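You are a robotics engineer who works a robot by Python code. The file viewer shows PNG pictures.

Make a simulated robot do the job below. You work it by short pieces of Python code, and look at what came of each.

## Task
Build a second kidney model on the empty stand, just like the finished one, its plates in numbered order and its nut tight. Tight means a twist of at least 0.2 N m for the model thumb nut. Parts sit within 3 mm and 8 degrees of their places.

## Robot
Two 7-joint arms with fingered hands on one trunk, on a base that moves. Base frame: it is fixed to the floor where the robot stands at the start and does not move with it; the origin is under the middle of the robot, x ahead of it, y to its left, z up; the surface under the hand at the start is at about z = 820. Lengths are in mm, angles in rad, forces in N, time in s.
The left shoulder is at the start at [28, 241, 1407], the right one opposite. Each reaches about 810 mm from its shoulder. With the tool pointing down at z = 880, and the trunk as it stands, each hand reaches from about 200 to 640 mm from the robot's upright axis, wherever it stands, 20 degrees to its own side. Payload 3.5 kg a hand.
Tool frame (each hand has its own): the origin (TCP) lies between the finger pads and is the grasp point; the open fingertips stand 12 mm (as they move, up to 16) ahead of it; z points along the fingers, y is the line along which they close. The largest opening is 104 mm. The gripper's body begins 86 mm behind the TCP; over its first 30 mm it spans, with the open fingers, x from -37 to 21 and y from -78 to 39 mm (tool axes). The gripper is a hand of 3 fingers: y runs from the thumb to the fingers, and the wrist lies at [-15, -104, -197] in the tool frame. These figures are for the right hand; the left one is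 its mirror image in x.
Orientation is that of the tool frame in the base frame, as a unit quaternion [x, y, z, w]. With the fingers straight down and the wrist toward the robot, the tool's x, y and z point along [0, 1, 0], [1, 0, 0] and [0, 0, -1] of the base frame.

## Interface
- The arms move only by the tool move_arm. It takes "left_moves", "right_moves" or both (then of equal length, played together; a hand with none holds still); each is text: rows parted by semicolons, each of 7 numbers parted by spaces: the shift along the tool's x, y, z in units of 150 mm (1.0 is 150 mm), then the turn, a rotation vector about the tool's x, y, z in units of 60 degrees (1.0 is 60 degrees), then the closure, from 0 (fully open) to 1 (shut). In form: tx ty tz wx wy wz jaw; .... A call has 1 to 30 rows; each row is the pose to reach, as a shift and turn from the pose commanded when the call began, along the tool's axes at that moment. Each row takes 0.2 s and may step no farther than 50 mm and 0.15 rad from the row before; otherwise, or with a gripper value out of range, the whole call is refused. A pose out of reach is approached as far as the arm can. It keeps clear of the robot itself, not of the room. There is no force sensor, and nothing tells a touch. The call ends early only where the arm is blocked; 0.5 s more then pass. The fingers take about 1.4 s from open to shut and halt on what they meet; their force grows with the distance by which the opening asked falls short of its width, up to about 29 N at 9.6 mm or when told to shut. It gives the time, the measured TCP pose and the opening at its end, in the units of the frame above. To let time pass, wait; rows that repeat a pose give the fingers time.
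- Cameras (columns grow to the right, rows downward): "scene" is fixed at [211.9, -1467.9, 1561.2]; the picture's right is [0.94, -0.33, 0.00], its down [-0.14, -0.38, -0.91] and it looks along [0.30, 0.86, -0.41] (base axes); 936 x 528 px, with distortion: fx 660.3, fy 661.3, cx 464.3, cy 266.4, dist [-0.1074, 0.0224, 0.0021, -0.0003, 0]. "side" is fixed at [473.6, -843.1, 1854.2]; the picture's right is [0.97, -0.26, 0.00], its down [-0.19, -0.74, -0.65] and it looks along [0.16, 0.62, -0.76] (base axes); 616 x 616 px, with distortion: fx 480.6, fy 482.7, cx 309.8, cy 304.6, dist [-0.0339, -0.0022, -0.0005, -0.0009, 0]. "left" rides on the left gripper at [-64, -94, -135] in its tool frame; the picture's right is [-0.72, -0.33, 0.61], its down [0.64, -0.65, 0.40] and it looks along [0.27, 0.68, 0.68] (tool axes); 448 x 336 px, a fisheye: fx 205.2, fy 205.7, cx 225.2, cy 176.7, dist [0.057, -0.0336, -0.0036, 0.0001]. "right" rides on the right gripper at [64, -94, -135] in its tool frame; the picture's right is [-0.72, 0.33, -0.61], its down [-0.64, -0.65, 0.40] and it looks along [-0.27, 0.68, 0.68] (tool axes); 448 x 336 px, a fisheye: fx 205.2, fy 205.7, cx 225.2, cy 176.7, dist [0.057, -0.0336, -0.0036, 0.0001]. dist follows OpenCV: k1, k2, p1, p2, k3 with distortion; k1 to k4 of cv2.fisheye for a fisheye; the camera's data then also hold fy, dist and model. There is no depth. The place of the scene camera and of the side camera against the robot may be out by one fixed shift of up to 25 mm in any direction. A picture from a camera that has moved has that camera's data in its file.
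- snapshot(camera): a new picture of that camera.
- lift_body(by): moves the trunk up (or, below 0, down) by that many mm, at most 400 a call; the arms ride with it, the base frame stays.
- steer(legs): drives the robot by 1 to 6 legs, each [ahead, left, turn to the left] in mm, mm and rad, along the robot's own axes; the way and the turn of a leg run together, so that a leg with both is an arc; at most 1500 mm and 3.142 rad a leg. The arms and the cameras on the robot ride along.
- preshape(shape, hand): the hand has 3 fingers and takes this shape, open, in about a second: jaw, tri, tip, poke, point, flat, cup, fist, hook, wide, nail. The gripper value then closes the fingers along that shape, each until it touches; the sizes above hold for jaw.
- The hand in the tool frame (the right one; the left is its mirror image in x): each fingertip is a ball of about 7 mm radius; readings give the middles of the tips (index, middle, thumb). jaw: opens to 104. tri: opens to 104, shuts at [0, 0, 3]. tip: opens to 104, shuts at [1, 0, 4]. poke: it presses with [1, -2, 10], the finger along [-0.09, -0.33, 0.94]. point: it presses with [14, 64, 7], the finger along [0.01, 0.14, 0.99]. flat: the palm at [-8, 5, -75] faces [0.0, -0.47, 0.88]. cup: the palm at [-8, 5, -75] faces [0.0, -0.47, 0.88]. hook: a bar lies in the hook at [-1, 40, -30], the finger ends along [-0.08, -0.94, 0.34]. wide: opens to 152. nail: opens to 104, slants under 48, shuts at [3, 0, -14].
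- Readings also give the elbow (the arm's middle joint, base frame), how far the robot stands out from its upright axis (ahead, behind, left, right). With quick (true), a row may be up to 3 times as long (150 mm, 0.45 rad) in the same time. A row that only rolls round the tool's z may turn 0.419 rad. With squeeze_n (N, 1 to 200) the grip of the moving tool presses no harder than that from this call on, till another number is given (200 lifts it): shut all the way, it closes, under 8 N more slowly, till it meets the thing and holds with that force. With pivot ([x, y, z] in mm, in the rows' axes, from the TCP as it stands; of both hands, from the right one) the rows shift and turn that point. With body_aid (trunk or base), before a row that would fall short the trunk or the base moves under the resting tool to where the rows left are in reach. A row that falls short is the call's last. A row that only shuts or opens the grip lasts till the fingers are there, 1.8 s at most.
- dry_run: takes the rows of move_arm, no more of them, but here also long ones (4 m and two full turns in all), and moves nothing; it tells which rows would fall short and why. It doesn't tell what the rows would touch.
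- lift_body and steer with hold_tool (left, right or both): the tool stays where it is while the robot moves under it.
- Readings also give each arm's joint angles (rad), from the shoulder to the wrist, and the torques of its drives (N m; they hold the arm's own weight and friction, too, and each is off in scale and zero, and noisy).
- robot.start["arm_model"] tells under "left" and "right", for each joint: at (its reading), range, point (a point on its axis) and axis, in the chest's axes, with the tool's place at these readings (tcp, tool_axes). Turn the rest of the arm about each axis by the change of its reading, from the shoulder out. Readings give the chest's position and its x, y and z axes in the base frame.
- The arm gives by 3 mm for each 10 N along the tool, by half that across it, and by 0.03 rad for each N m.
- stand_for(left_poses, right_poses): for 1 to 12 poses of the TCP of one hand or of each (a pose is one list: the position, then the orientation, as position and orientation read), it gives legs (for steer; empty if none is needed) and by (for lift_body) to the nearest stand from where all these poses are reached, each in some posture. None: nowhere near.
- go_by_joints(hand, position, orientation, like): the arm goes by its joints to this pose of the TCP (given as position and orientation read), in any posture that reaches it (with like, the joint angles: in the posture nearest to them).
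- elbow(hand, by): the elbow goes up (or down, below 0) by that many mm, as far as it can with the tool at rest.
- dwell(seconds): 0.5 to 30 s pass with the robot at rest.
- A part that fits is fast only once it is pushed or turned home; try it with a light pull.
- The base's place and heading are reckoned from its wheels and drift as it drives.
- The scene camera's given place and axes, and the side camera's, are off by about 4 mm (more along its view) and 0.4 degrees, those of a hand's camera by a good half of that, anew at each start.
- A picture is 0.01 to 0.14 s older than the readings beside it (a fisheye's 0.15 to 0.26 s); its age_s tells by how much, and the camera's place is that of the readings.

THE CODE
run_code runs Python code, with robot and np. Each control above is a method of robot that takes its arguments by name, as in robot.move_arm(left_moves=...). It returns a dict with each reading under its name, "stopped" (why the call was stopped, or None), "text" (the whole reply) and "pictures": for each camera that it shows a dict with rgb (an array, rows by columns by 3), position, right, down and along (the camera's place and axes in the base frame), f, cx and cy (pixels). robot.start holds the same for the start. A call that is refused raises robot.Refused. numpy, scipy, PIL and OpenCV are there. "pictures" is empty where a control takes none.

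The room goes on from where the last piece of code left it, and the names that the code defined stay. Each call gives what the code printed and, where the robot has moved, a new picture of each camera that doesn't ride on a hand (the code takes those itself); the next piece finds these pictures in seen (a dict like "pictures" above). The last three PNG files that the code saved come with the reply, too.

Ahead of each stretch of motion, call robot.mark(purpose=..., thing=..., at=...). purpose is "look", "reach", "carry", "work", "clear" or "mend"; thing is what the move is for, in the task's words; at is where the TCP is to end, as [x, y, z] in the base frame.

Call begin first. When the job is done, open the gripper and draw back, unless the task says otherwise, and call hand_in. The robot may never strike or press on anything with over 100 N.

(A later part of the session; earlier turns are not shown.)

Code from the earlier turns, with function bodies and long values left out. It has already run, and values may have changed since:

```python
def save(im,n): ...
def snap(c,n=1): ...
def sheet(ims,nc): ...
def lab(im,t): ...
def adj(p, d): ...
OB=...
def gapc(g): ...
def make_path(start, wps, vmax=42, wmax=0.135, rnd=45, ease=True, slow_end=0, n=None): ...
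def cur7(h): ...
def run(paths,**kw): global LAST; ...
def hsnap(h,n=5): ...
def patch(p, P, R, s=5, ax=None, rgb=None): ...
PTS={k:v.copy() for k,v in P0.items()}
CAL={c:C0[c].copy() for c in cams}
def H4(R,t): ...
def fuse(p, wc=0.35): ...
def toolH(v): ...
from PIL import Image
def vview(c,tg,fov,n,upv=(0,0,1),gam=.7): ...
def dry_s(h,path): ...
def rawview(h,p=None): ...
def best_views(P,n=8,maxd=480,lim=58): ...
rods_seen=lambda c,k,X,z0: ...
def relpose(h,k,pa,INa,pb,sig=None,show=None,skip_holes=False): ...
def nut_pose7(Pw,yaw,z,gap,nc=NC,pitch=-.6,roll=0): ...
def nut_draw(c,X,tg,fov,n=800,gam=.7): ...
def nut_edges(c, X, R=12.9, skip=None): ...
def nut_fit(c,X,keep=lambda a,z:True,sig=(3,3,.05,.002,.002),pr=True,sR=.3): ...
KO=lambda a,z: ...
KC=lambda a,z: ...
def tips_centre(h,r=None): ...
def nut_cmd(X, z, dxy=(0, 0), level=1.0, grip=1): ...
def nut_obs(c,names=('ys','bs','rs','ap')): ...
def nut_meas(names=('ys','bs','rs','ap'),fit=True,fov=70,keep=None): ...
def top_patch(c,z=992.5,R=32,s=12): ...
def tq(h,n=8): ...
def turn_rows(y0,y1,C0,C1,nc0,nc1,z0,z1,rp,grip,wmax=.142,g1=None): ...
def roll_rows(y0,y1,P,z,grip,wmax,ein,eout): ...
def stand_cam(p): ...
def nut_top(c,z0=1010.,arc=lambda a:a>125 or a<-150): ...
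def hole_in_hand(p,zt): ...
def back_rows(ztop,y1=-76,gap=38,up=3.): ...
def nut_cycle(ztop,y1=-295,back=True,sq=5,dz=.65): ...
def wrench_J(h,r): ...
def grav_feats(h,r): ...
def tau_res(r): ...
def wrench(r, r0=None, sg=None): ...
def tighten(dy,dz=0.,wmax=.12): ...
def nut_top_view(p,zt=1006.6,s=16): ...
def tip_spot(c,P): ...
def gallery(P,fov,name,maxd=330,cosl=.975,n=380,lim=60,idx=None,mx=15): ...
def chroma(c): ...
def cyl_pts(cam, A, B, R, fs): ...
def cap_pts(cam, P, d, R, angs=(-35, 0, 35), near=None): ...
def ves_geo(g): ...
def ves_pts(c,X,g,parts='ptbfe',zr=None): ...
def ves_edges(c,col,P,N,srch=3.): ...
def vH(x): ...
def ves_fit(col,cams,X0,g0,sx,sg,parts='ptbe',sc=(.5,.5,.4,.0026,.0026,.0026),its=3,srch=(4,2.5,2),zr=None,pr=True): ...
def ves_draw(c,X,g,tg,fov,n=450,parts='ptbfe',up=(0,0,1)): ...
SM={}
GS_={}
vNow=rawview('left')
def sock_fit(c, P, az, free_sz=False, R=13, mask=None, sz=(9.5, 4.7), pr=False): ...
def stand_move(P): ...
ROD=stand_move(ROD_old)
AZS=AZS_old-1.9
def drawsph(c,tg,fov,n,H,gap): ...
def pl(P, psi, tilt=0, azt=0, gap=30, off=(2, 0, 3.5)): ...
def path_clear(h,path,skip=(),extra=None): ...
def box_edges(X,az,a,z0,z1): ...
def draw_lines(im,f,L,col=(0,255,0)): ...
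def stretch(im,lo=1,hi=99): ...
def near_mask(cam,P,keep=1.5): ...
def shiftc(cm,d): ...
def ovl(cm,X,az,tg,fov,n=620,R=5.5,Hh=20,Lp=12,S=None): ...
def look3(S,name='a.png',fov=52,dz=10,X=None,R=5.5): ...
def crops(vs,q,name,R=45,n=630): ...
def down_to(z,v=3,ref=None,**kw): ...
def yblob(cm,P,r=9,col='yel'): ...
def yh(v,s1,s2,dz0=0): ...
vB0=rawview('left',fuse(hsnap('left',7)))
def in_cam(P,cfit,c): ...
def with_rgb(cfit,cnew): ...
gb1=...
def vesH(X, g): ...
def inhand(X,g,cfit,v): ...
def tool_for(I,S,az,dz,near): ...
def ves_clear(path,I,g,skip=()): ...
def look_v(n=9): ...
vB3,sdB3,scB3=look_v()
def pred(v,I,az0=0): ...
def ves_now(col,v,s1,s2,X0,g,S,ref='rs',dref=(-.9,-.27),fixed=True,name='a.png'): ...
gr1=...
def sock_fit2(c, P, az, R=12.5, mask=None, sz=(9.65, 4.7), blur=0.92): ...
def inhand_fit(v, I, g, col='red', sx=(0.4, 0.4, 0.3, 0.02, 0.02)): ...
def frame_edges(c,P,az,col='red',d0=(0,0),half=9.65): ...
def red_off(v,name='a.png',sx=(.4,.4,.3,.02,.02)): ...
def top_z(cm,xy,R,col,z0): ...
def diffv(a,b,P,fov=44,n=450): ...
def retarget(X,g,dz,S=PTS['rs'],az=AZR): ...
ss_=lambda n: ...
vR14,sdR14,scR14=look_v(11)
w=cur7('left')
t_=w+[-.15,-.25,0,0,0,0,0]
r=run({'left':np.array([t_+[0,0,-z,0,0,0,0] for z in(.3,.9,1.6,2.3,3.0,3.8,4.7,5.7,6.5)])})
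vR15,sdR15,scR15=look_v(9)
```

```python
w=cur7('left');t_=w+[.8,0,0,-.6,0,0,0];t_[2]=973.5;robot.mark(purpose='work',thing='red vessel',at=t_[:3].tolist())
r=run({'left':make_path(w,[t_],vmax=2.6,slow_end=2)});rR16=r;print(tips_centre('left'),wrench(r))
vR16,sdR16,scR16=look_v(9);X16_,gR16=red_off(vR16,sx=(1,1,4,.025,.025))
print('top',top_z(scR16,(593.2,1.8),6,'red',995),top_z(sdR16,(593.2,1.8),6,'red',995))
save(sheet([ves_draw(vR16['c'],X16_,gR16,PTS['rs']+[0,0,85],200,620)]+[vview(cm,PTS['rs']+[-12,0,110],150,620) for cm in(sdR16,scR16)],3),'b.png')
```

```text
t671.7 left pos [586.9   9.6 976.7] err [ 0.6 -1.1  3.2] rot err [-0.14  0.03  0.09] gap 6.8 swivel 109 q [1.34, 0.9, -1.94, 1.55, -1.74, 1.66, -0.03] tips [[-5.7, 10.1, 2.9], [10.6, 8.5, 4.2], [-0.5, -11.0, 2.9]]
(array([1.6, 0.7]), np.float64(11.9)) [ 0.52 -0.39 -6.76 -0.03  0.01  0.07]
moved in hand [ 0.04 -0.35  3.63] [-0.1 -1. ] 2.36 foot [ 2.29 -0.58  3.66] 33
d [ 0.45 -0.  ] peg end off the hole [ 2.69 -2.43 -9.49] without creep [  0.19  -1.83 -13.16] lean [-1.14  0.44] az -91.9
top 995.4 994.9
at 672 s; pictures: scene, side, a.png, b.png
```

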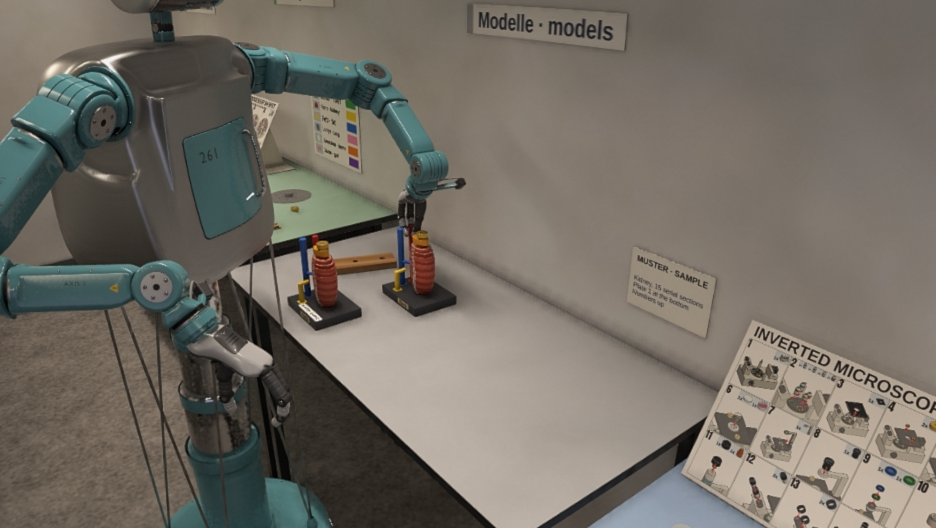

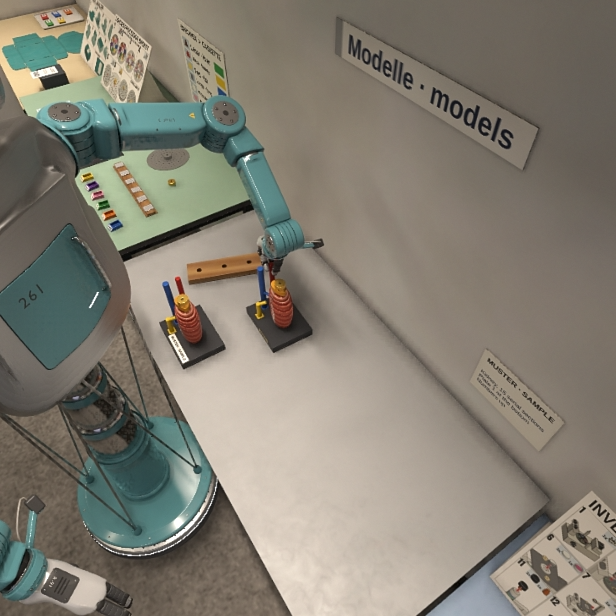

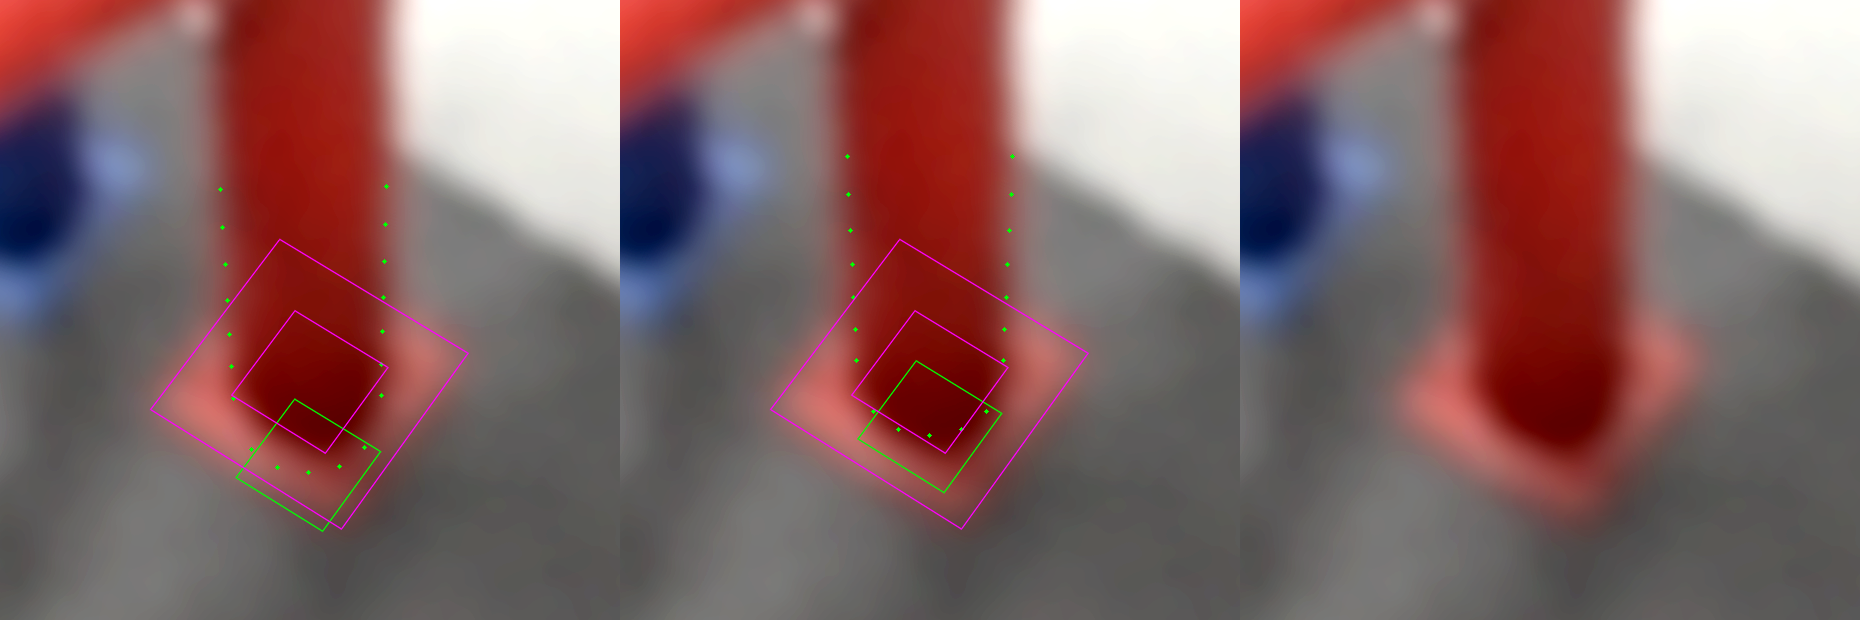

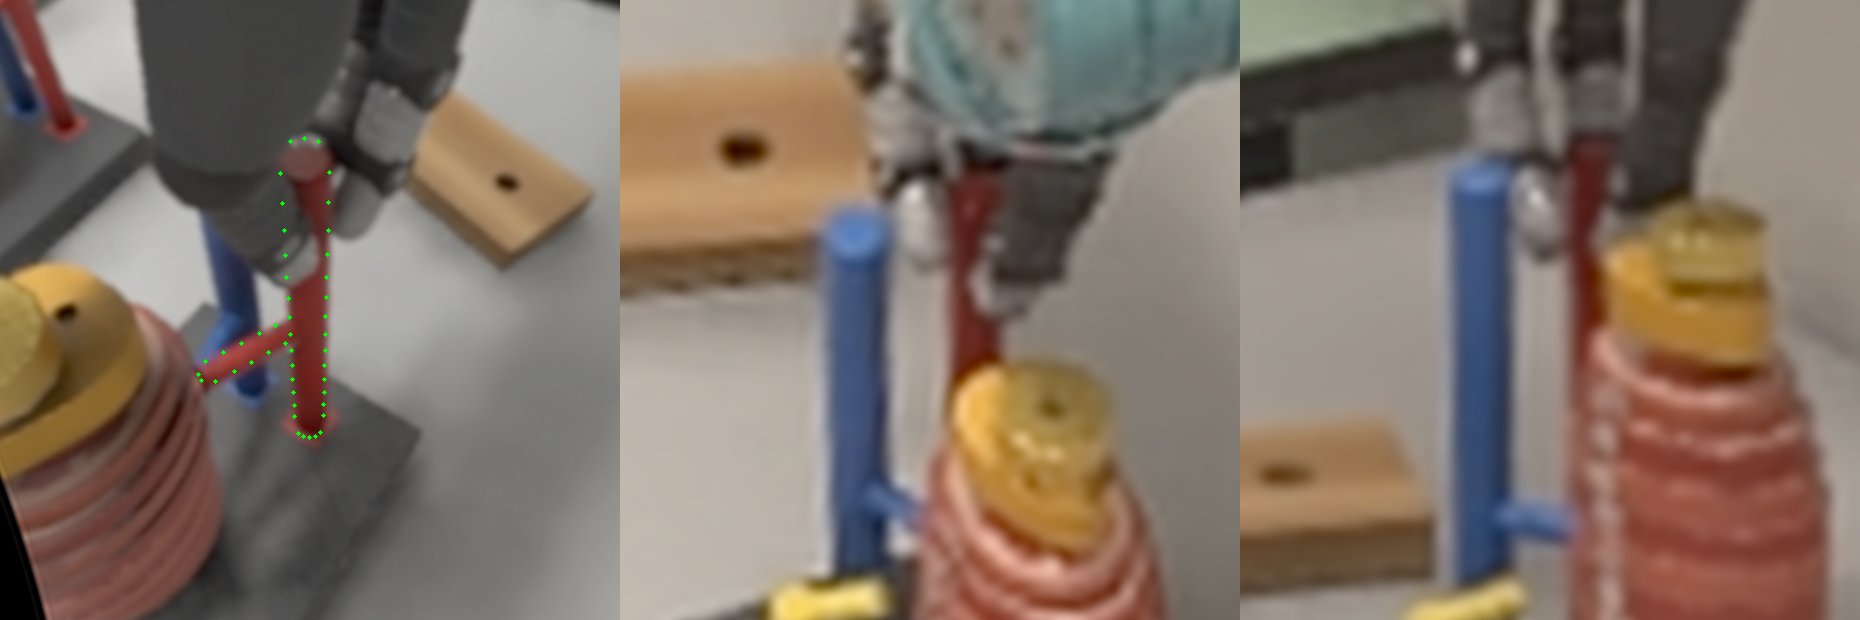

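```python
w=cur7('left');Pt=PTS['rs']+[0,0,149.3]
pp=pl(Pt+[0,0,3.5],-256,off=(0,-8,10));pp[6]=1;print(pp)
rows=[np.r_[w[:2],976,w[3:6],gapc(12)],np.r_[w[:2],977,w[3:6],gapc(24)],np.r_[w[:2],986,w[3:6],gapc(26)],np.r_[w[:2],1000,w[3:6],gapc(26)],np.r_[(w[:2]+pp[:2])/2,1009,(w[3:6]+pp[3:6])/2,gapc(20)],np.r_[pp[:2],1011,pp[3:6],gapc(8)],np.r_[pp[:2],1009,pp[3:]],pp]
OB['red']=(PTS['rs'],PTS['rs']+[0,0,144],6.3);print(path_clear('left',rows),'|',path_clear('left',rows+[pp+[0,0,-16,0,0,0,0]],('red',)))
robot.mark(purpose='work',thing='red vessel',at=(pp[:3]+[0,0,-12]).tolist())
r=run({'left':np.array(rows)},squeeze_n=20);rP0=r;print(wrench(r))
vP0,sdP0,scP0=look_v(7)
save(sheet([vview(cm,Pt+[0,0,0],90,620) for cm in(vP0['c'],sdP0,scP0)],3),'a.png')
print((toolH(vP0)@np.r_[r['left_fingertips'][2],1])[:3]-Pt)
```

```text
[ 582.803   18.859 1007.364 -255.53     0.       0.       1.   ]
0red 5red 6red 8red 8red 6red 4red 2red | 10blue 14blue 14blue 16blue 19blue 19blue 16blue 15blue 10blue
t673.8 left pos [ 582.5   17.1 1006.3] err [-0.3 -1.8 -1.1] rot err [-0.08 -0.24 -0.45] gap 0.1 swivel 108 q [1.42, 0.98, -1.96, 1.68, -1.74, 1.7, 0.02] tips [[-5.6, 5.8, 3.8], [10.1, 4.1, 3.5], [0.6, -6.0, 3.1]]
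[-0.06 -0.55 -0.44  0.01  0.01  0.05]
[-1.231  0.789  9.618]
at 674 s; pictures: scene, side, a.png
```

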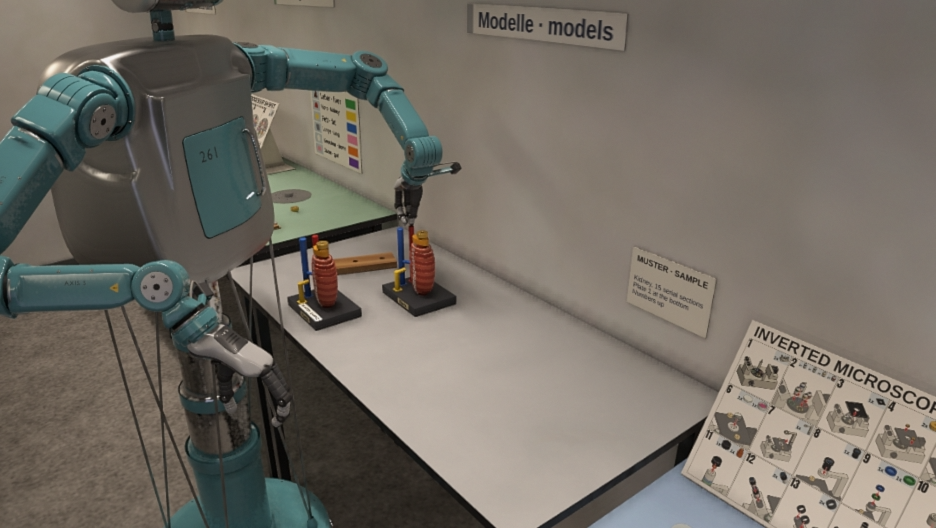

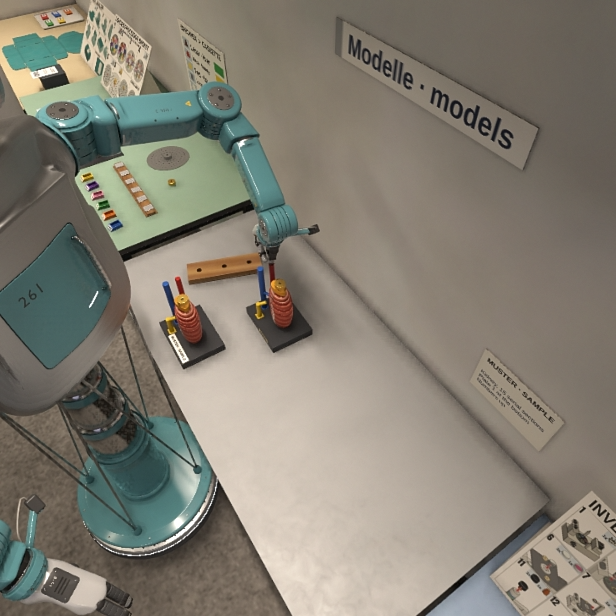

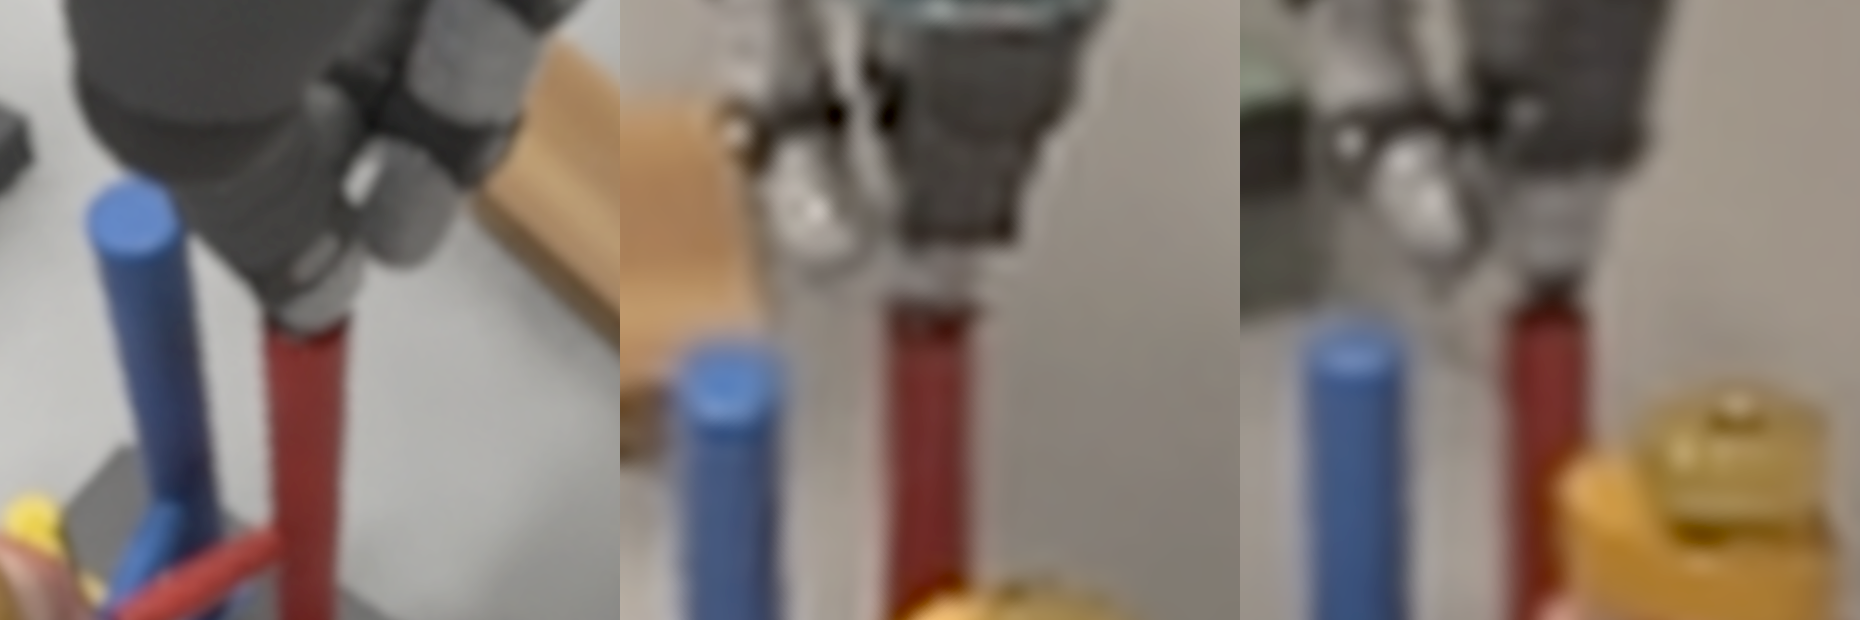

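```python
r=down_to(996.5,v=2.4,ref=rP0);rP1=r
vP1,sdP1,scP1=look_v(7)
save(sheet([vview(cm,Pt+[0,0,0],90,620) for cm in(vP1['c'],sdP1,scP1)]+[stretch(vview(v['c'],PTS['rs']+[0,0,30],110,620)) for v in(vR16,vP0,vP1)],3),'a.png')
```

```text
t675.3 left pos [ 583.7   18.8 1002.4] err [ 0.9 -0.1  5.9] rot err [-0.04 -0.58 -0.33] gap 0.1 swivel 108 q [1.4, 0.98, -1.96, 1.67, -1.75, 1.69, 0.02] tips [[-10.3, 0.4, 3.9], [9.6, 3.2, 2.6], [-0.1, 3.6, -0.5]]
z 996.5 F [  1.05  -1.56 -15.45  -0.02   0.01   0.05] [  1.1   -1.01 -15.    -0.03   0.01  -0.  ] (array([  3.5, -25.9]), np.float64(29.7))
at 675 s; pictures: scene, side, a.png
```

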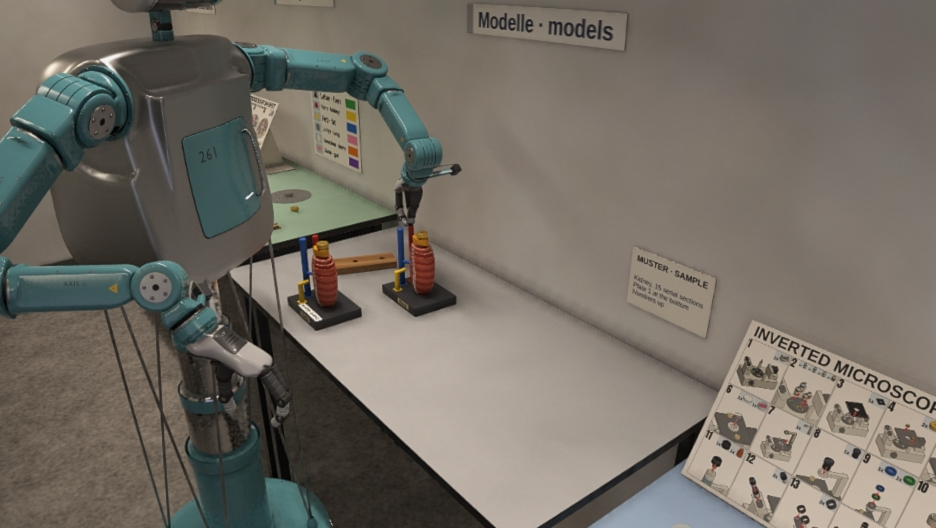

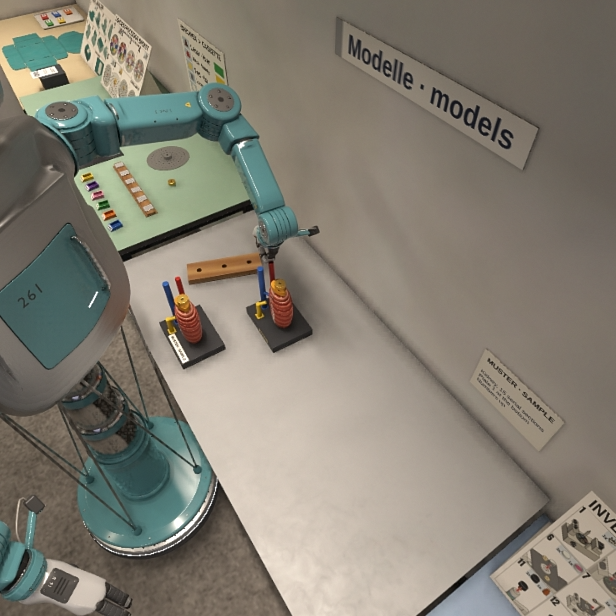

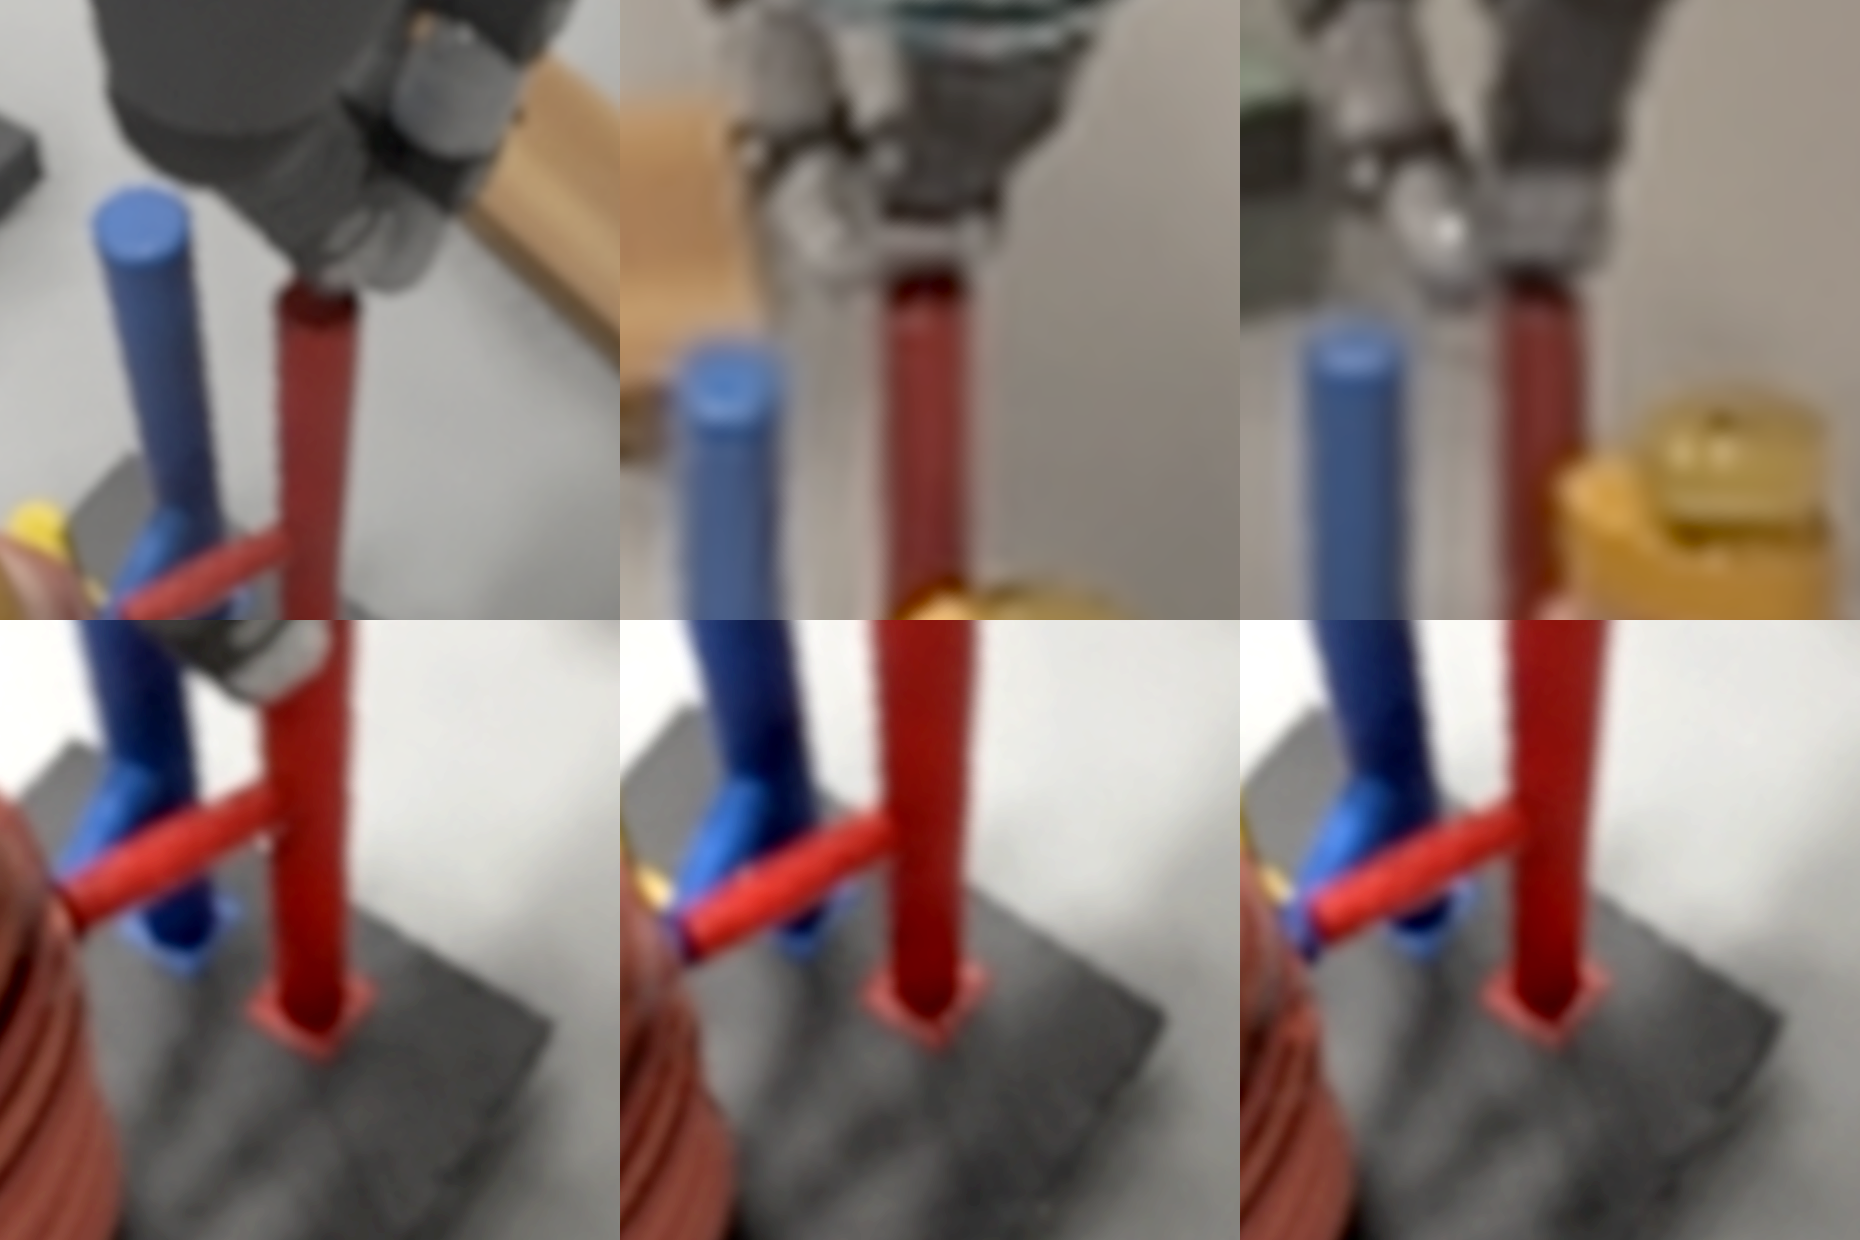

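```python
w=cur7('left');fin=np.r_[470,150,1110,-240,0,0,0.];robot.mark(purpose='clear',thing='red vessel',at=fin[:3].tolist())
rows=[np.r_[w[:2],z,w[3:6],g_] for z,g_ in((1000,1),(1004,1),(1009,1),(1016,1),(1026,gapc(10)),(1038,gapc(24)),(1047,gapc(38)),(1050,gapc(50)))]
r=run({'left':np.array(rows)});r=robot.dwell(seconds=.6);LAST=r
vE,sdE,scE=look_v(11)
print('tops: red',top_z(scE,PTS['rs'][:2],6,'red',994),top_z(sdE,PTS['rs'][:2],6,'red',994),'blue',top_z(scE,PTS['bs'][:2],6.9,'blue',994),top_z(sdE,PTS['bs'][:2],6.9,'blue',994))
print('sample: red',top_z(scE,SM['red'][:2,3],6,'red',993),top_z(sdE,SM['red'][:2,3],6,'red',993),'blue',top_z(scE,SM['blue'][:2,3],6.9,'blue',993),top_z(sdE,SM['blue'][:2,3],6.9,'blue',993))
save(np.array(Image.fromarray(vE['p']['rgb']).resize((1344,1008),Image.LANCZOS)),'b.png')
save(sheet([vview(vE['c'],PTS['rs']+[-10,-20,80],200,900),stretch(vview(vE['c'],PTS['rs']+[-10,-5,15],90,900))],2),'a.png')
save(sheet([vview(cm,P+[0,0,80],230,480) for cm in(scE,sdE) for P in(np.array([345.,-45,844.5]),np.array([583.,-52,844.5]))],4),'c.png')
```

```text
t677.4 left pos [ 582.8   18.5 1047.8] err [-0.  -0.4 -2.2] rot err [ 0.03 -0.23 -0.46] gap 29.9 swivel 105 q [1.49, 1.04, -1.92, 1.77, -1.71, 1.8, 0.02] tips [[-7.1, 25.0, 4.1], [12.4, 28.1, 4.5], [-0.1, -26.3, 3.1]]
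tops: red 995.7 993.9 blue 995.9 994.2
sample: red 995.8 993.9 blue 996.8 993.6
at 678 s; pictures: scene, side, b.png, a.png, c.png
```

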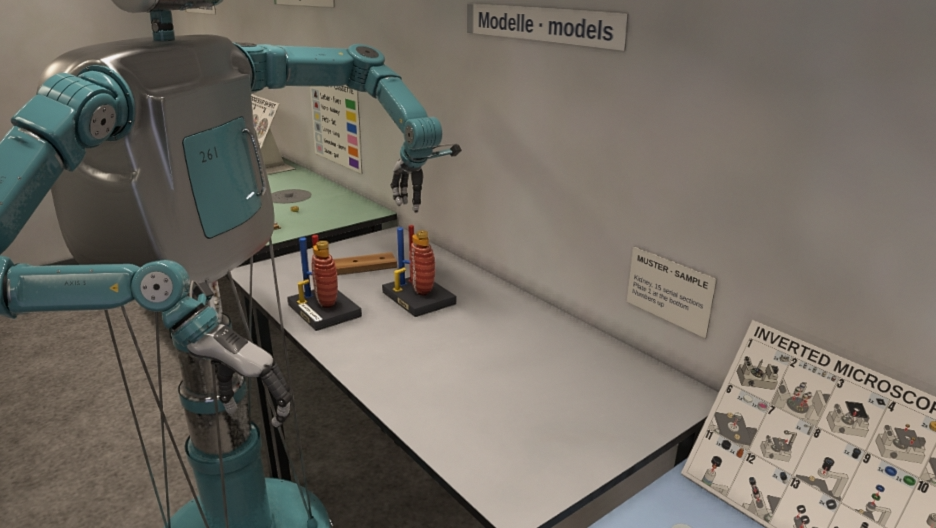

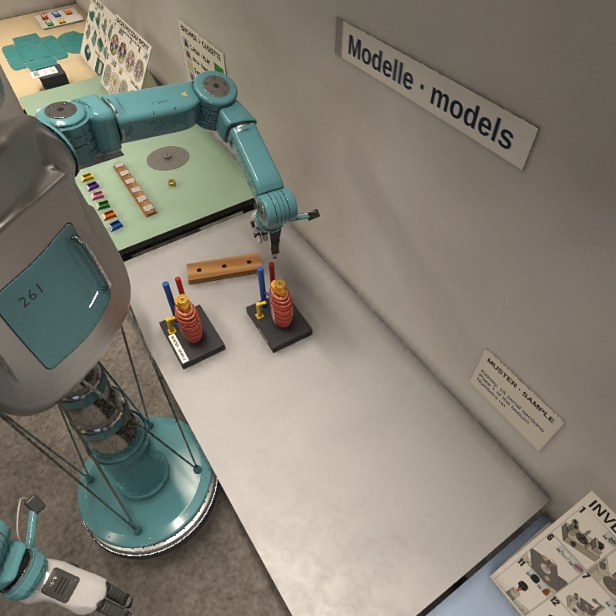

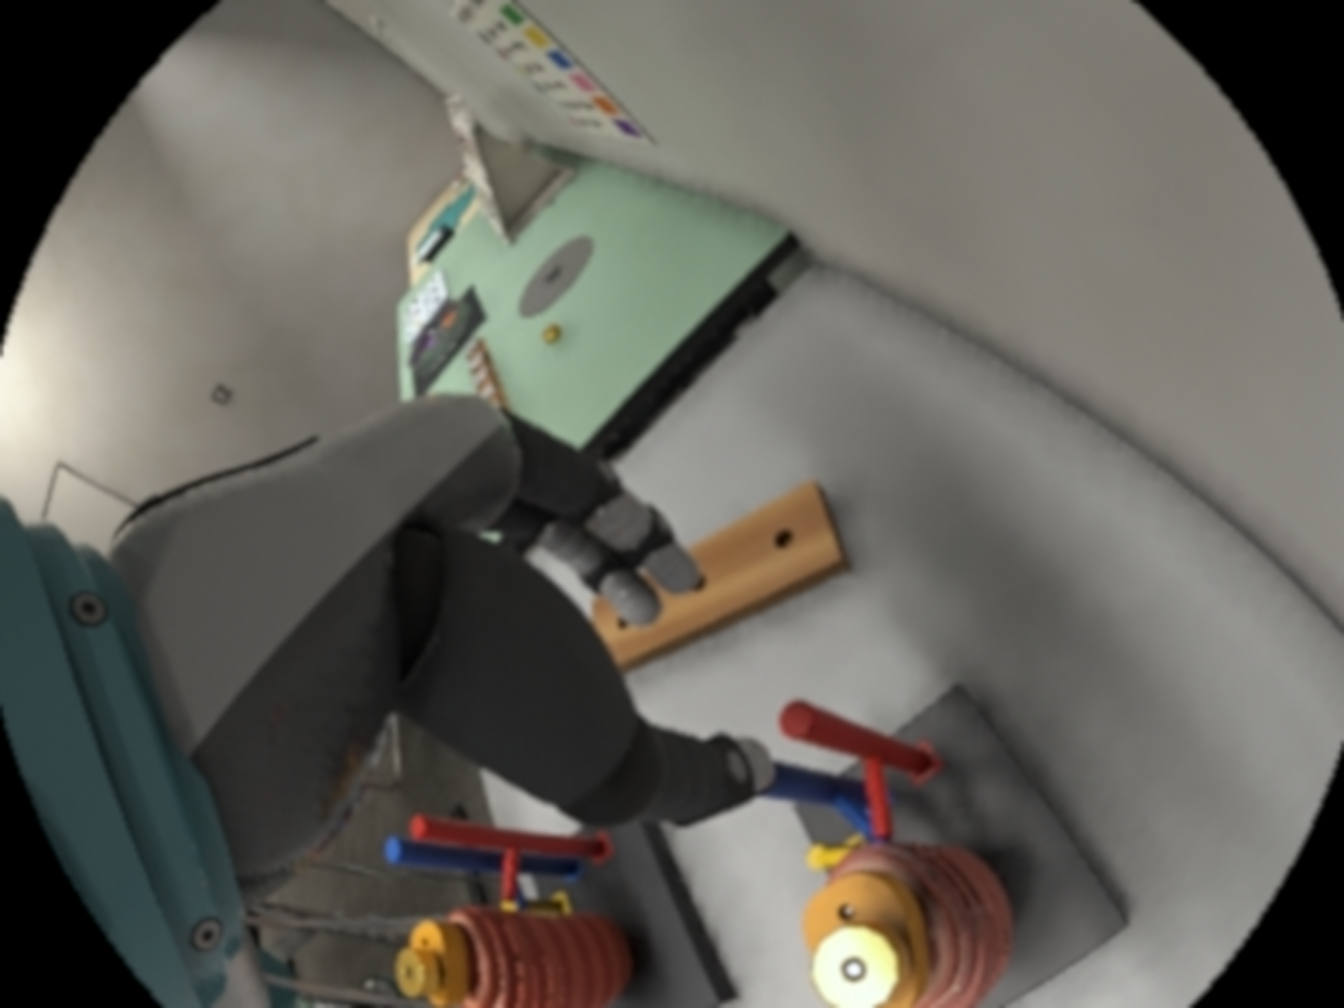

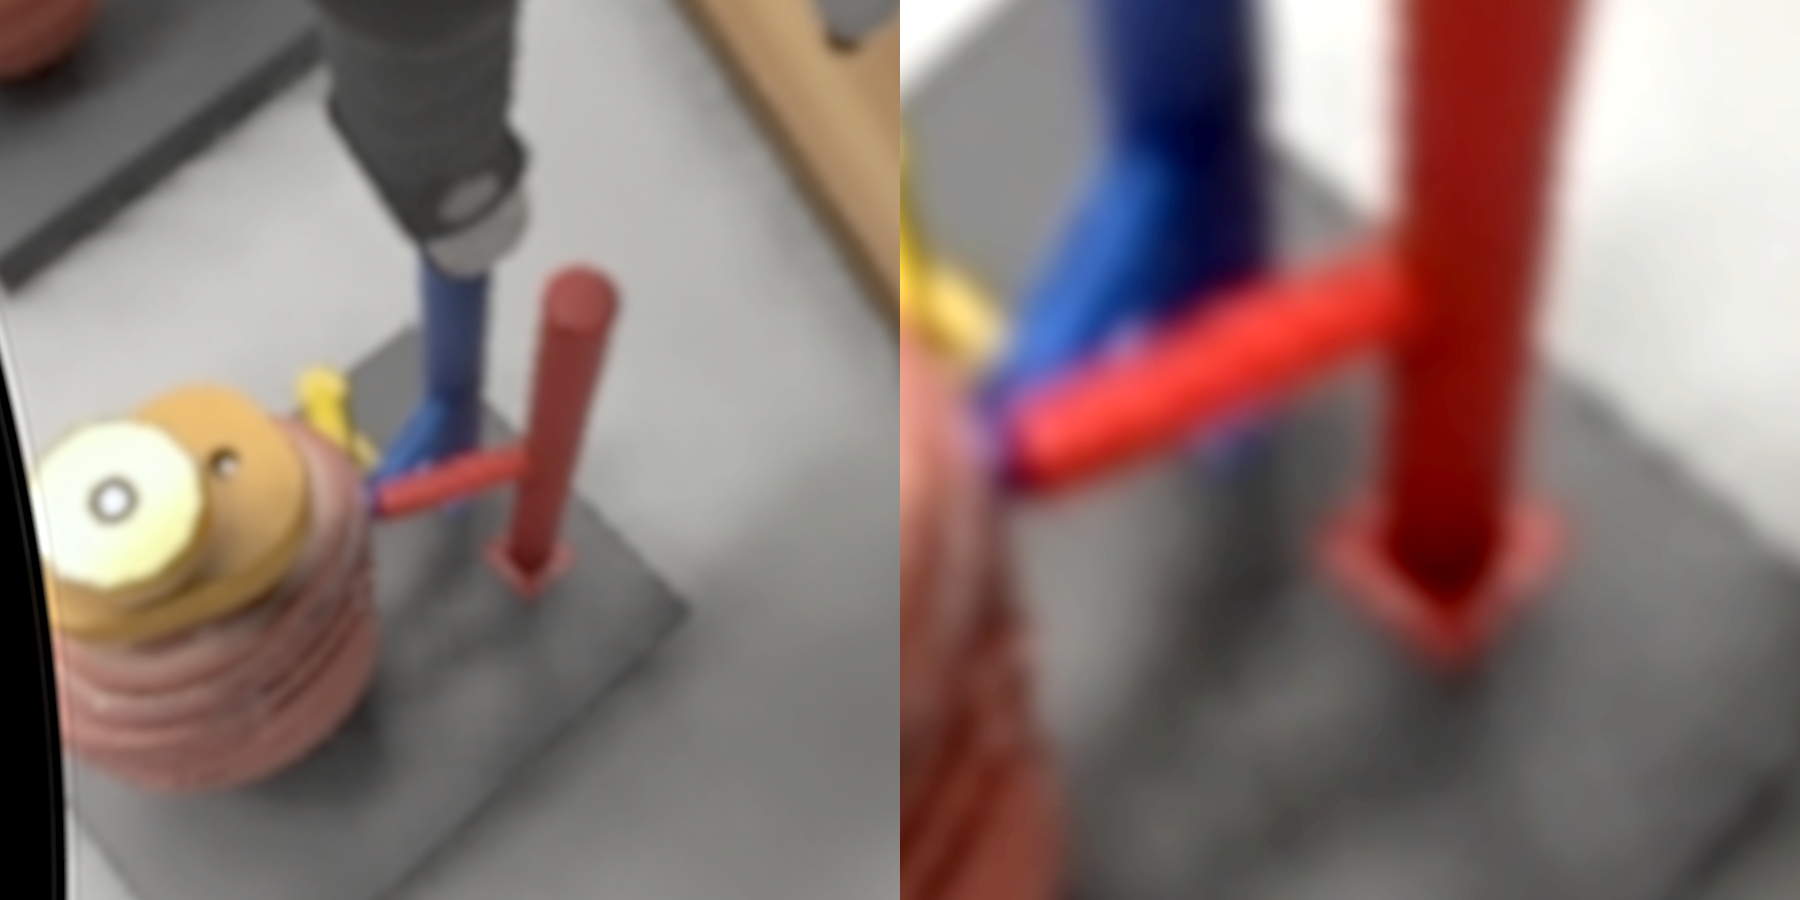

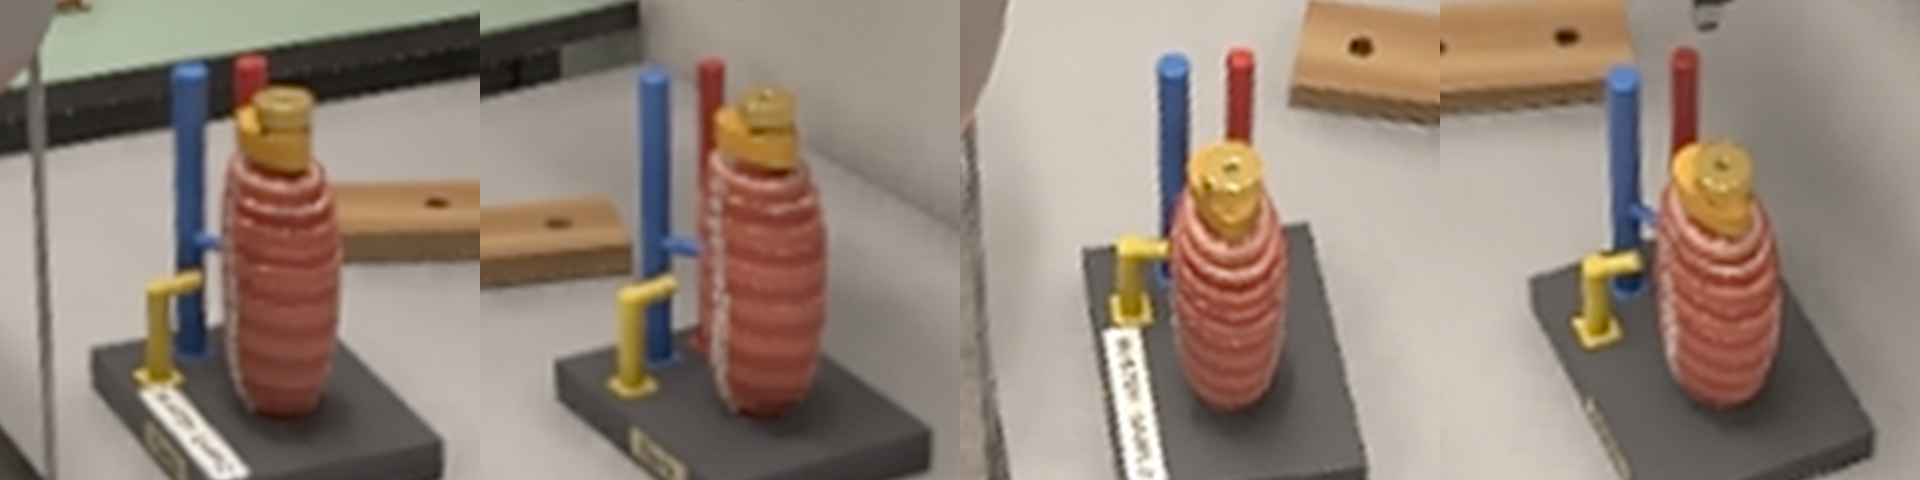

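```python
for col,k,g0,az in(('red','rs',gr1,-93.7),('blue','bs',gb1,-58.3),('yel','ys',GS_['yel'],-12)):
    g=np.array(g0);g[3]=az;cams_={'red':[vE['c'],sdE,scE],'blue':[vP0['c'],vE['c'],sdE,scE],'yel':[vB0['c'],sdE,scE]}[col]
    try: X,g,cc=ves_fit(col,cams_,H4(np.eye(3),PTS[k]),g,[.3,.3,.01,.02,.02],[.2,2,1,5,.5,.5,.1],parts='ptb',zr=(95,145) if col=='red' else None,sc=(.5,.5,.4,.001,.001,.001))
    except Exception as e: print(col,e)
def topview(cm,C,az,R=42,s=7):
    a=np.radians(az);ax=np.array([[np.cos(a),np.sin(a),0],[np.sin(a),-np.cos(a),0]]);return np.clip(patch(cm,C,R,s,ax)[0],0,255).astype(np.uint8)
Cs=np.array([362.5,-72.2,992.5]);Co=np.r_[ROD[:2],992.5];bv=best_views(Cs,maxd=330,lim=58);bv=[b for b in bv if (b[3]['position'][2]-992)/b[0]>.55];print([(int(b[0]),b[1]) for b in bv])
ims=[lab(topview(b[3],Cs,107.3),'sample %d'%b[1]) for b in bv[:3]]+[lab(topview(v['c'],Co,AZS),'new') for v in(vE,vB3,vNow)]
save(sheet(ims,3),'a.png')
```

```text
red foot [593.2    1.86 844.56] lean [-0.31  0.16] R,H,hb,az,sl,L,rb [  5.85 149.07  80.13 -93.15   9.25  39.87   3.52] 
   sd [0.28 0.29 0.01] [0.24 0.22] [0.07 0.86 0.82 0.69 0.49 0.5  0.09] n [37, 27, 26] mad 0.17
blue foot [562.2   -7.34 844.61] lean [-0.08  0.1 ] R,H,hb,az,sl,L,rb [  6.53 149.74  61.96 -56.72   8.96  38.15   3.63] 
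   sd [0.27 0.26 0.01] [0.16 0.16] [0.07 0.65 0.68 0.67 0.49 0.5  0.08] n [29, 22, 26, 33] mad 0.21
yel foot [542.84 -35.27 844.54] lean [ 0.26 -0.14] R,H,hb,az,sl,L,rb [  5.81  50.6   47.19 -14.23  21.3   22.85   4.06] 
   sd [0.27 0.29 0.01] [0.82 0.47] [0.12 0.68 0.58 2.   0.49 0.5  0.08] n [26, 26, 25] mad 0.33
[(157, 2), (273, 39), (279, 82), (282, 108), (282, 109), (282, 111), (284, 80), (289, 96), (293, 35), (293, 37), (308, 100), (308, 101)]
at 678 s; pictures: a.png
```

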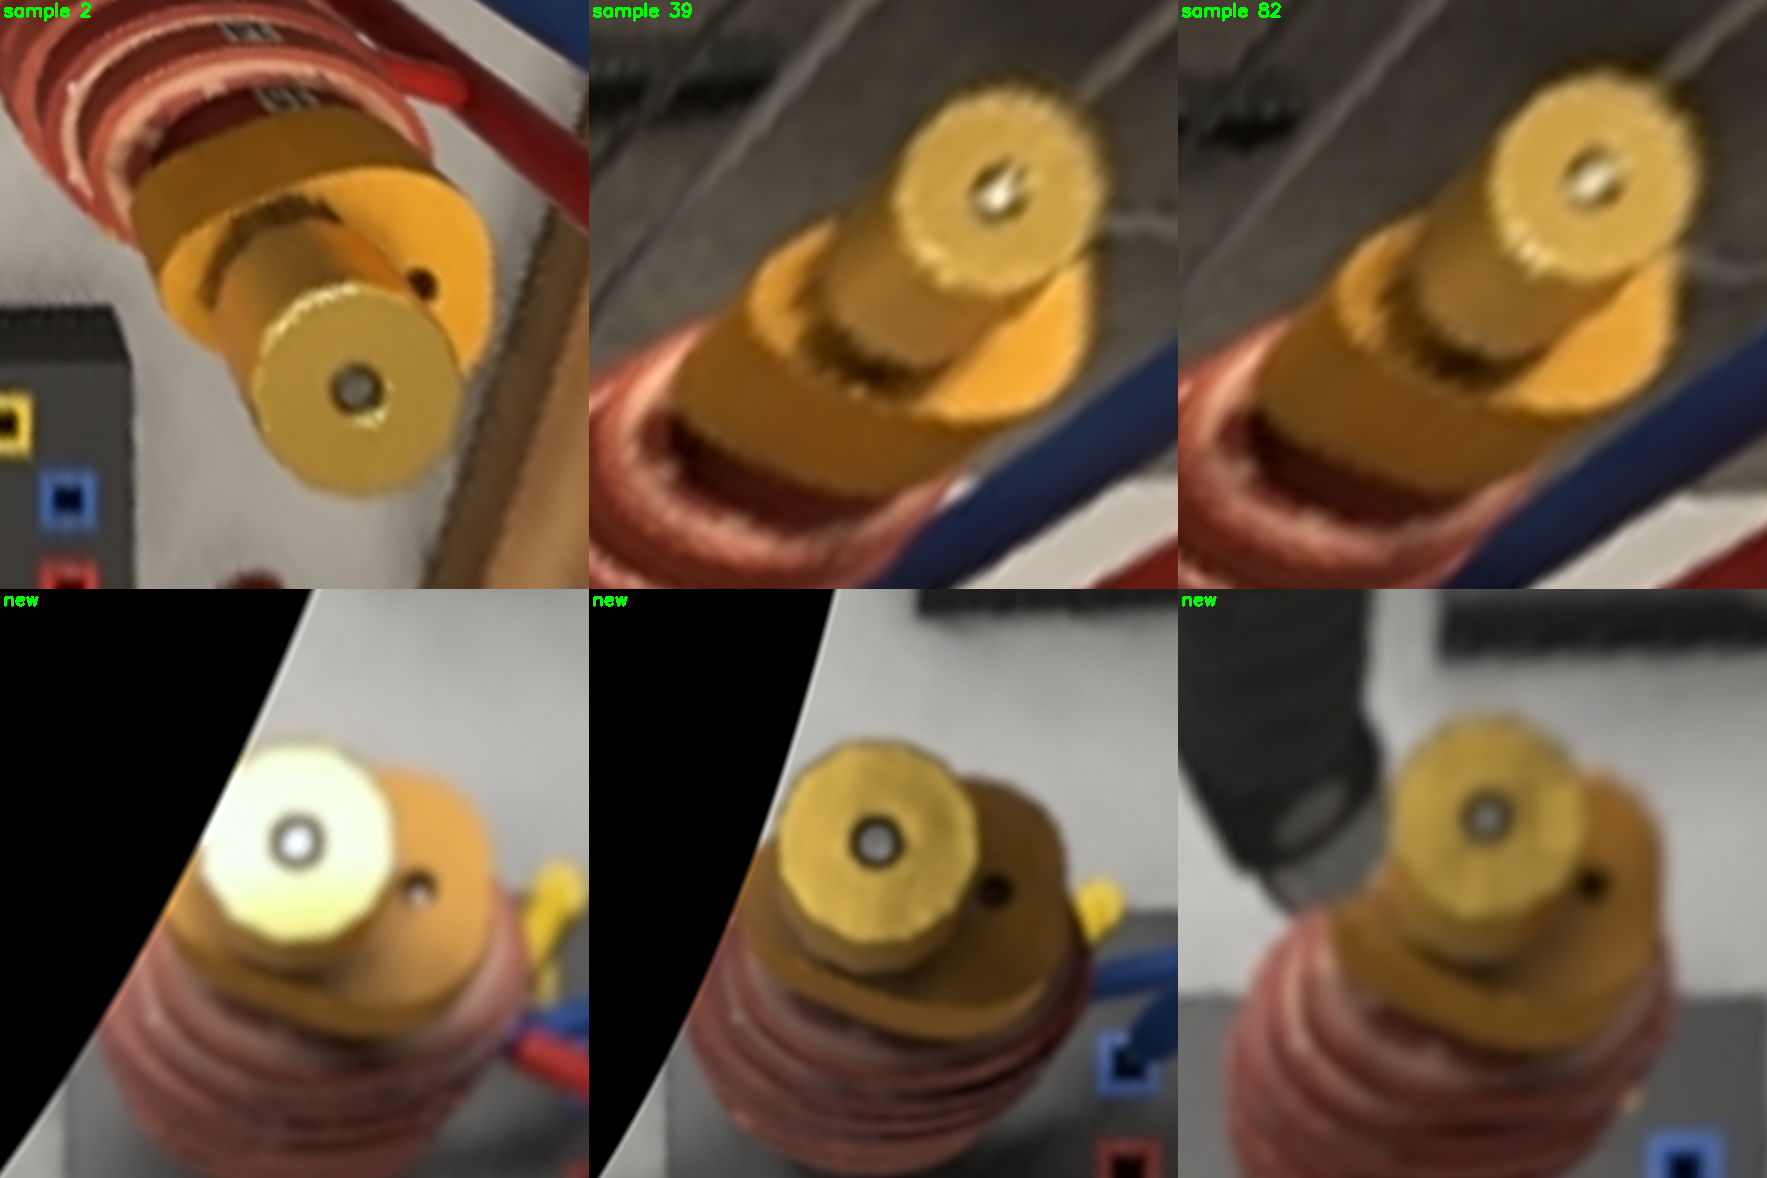

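```python
fin=np.r_[480,150,1100,-250,0,0,0.];robot.mark(purpose='clear',thing='kidney model',at=fin[:3].tolist())
path=make_path(cur7('left'),[fin],vmax=38,slow_end=3);print(path_clear('left',path));ds=dry_s('left',path);print(ds)
if ds.startswith('every'):
    r=run({'left':path});r=robot.dwell(seconds=.8);LAST=r
    sdF=snap('side',5);scF=snap('scene',5);vF=rawview('left')
    s0=robot.start['pictures']
    save(np.hstack([np.array(Image.fromarray(i).resize((960,960),Image.LANCZOS)) for i in(s0['side']['rgb'],sdF['rgb'])]),'a.png')
    save(np.vstack([np.array(Image.fromarray(i).resize((1404,792),Image.LANCZOS)) for i in(s0['scene']['rgb'],scF['rgb'])]),'b.png')
    a,b=adj(scF,CAL['scene']),adj(sdF,CAL['side'])
    save(sheet([vview(cm,P+[0,0,80],230,480) for cm in(a,b) for P in(np.array([345.,-45,844.5]),np.array([583.,-52,844.5]))],4),'c.png')
    print(r['left_finger_gap'],r['right_finger_gap'])
```

```text
51red 59blue 75blue 98blue 121blue 134blue 138blue
every row is in reach
t680.1 left pos [ 481.   149.6 1098. ] err [ 1.  -0.4 -2. ] rot err [-0.23 -0.04 -0.3 ] gap 97.0 swivel 100 q [1.52, 1.64, -1.88, 2.31, -1.8, 1.92, 0.06] tips [[-6.1, 58.6, 2.9], [10.9, 59.2, 3.9], [-0.2, -59.2, 2.0]]
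97.0 68.3
at 688 s; pictures: scene, side, a.png, b.png, c.png
```

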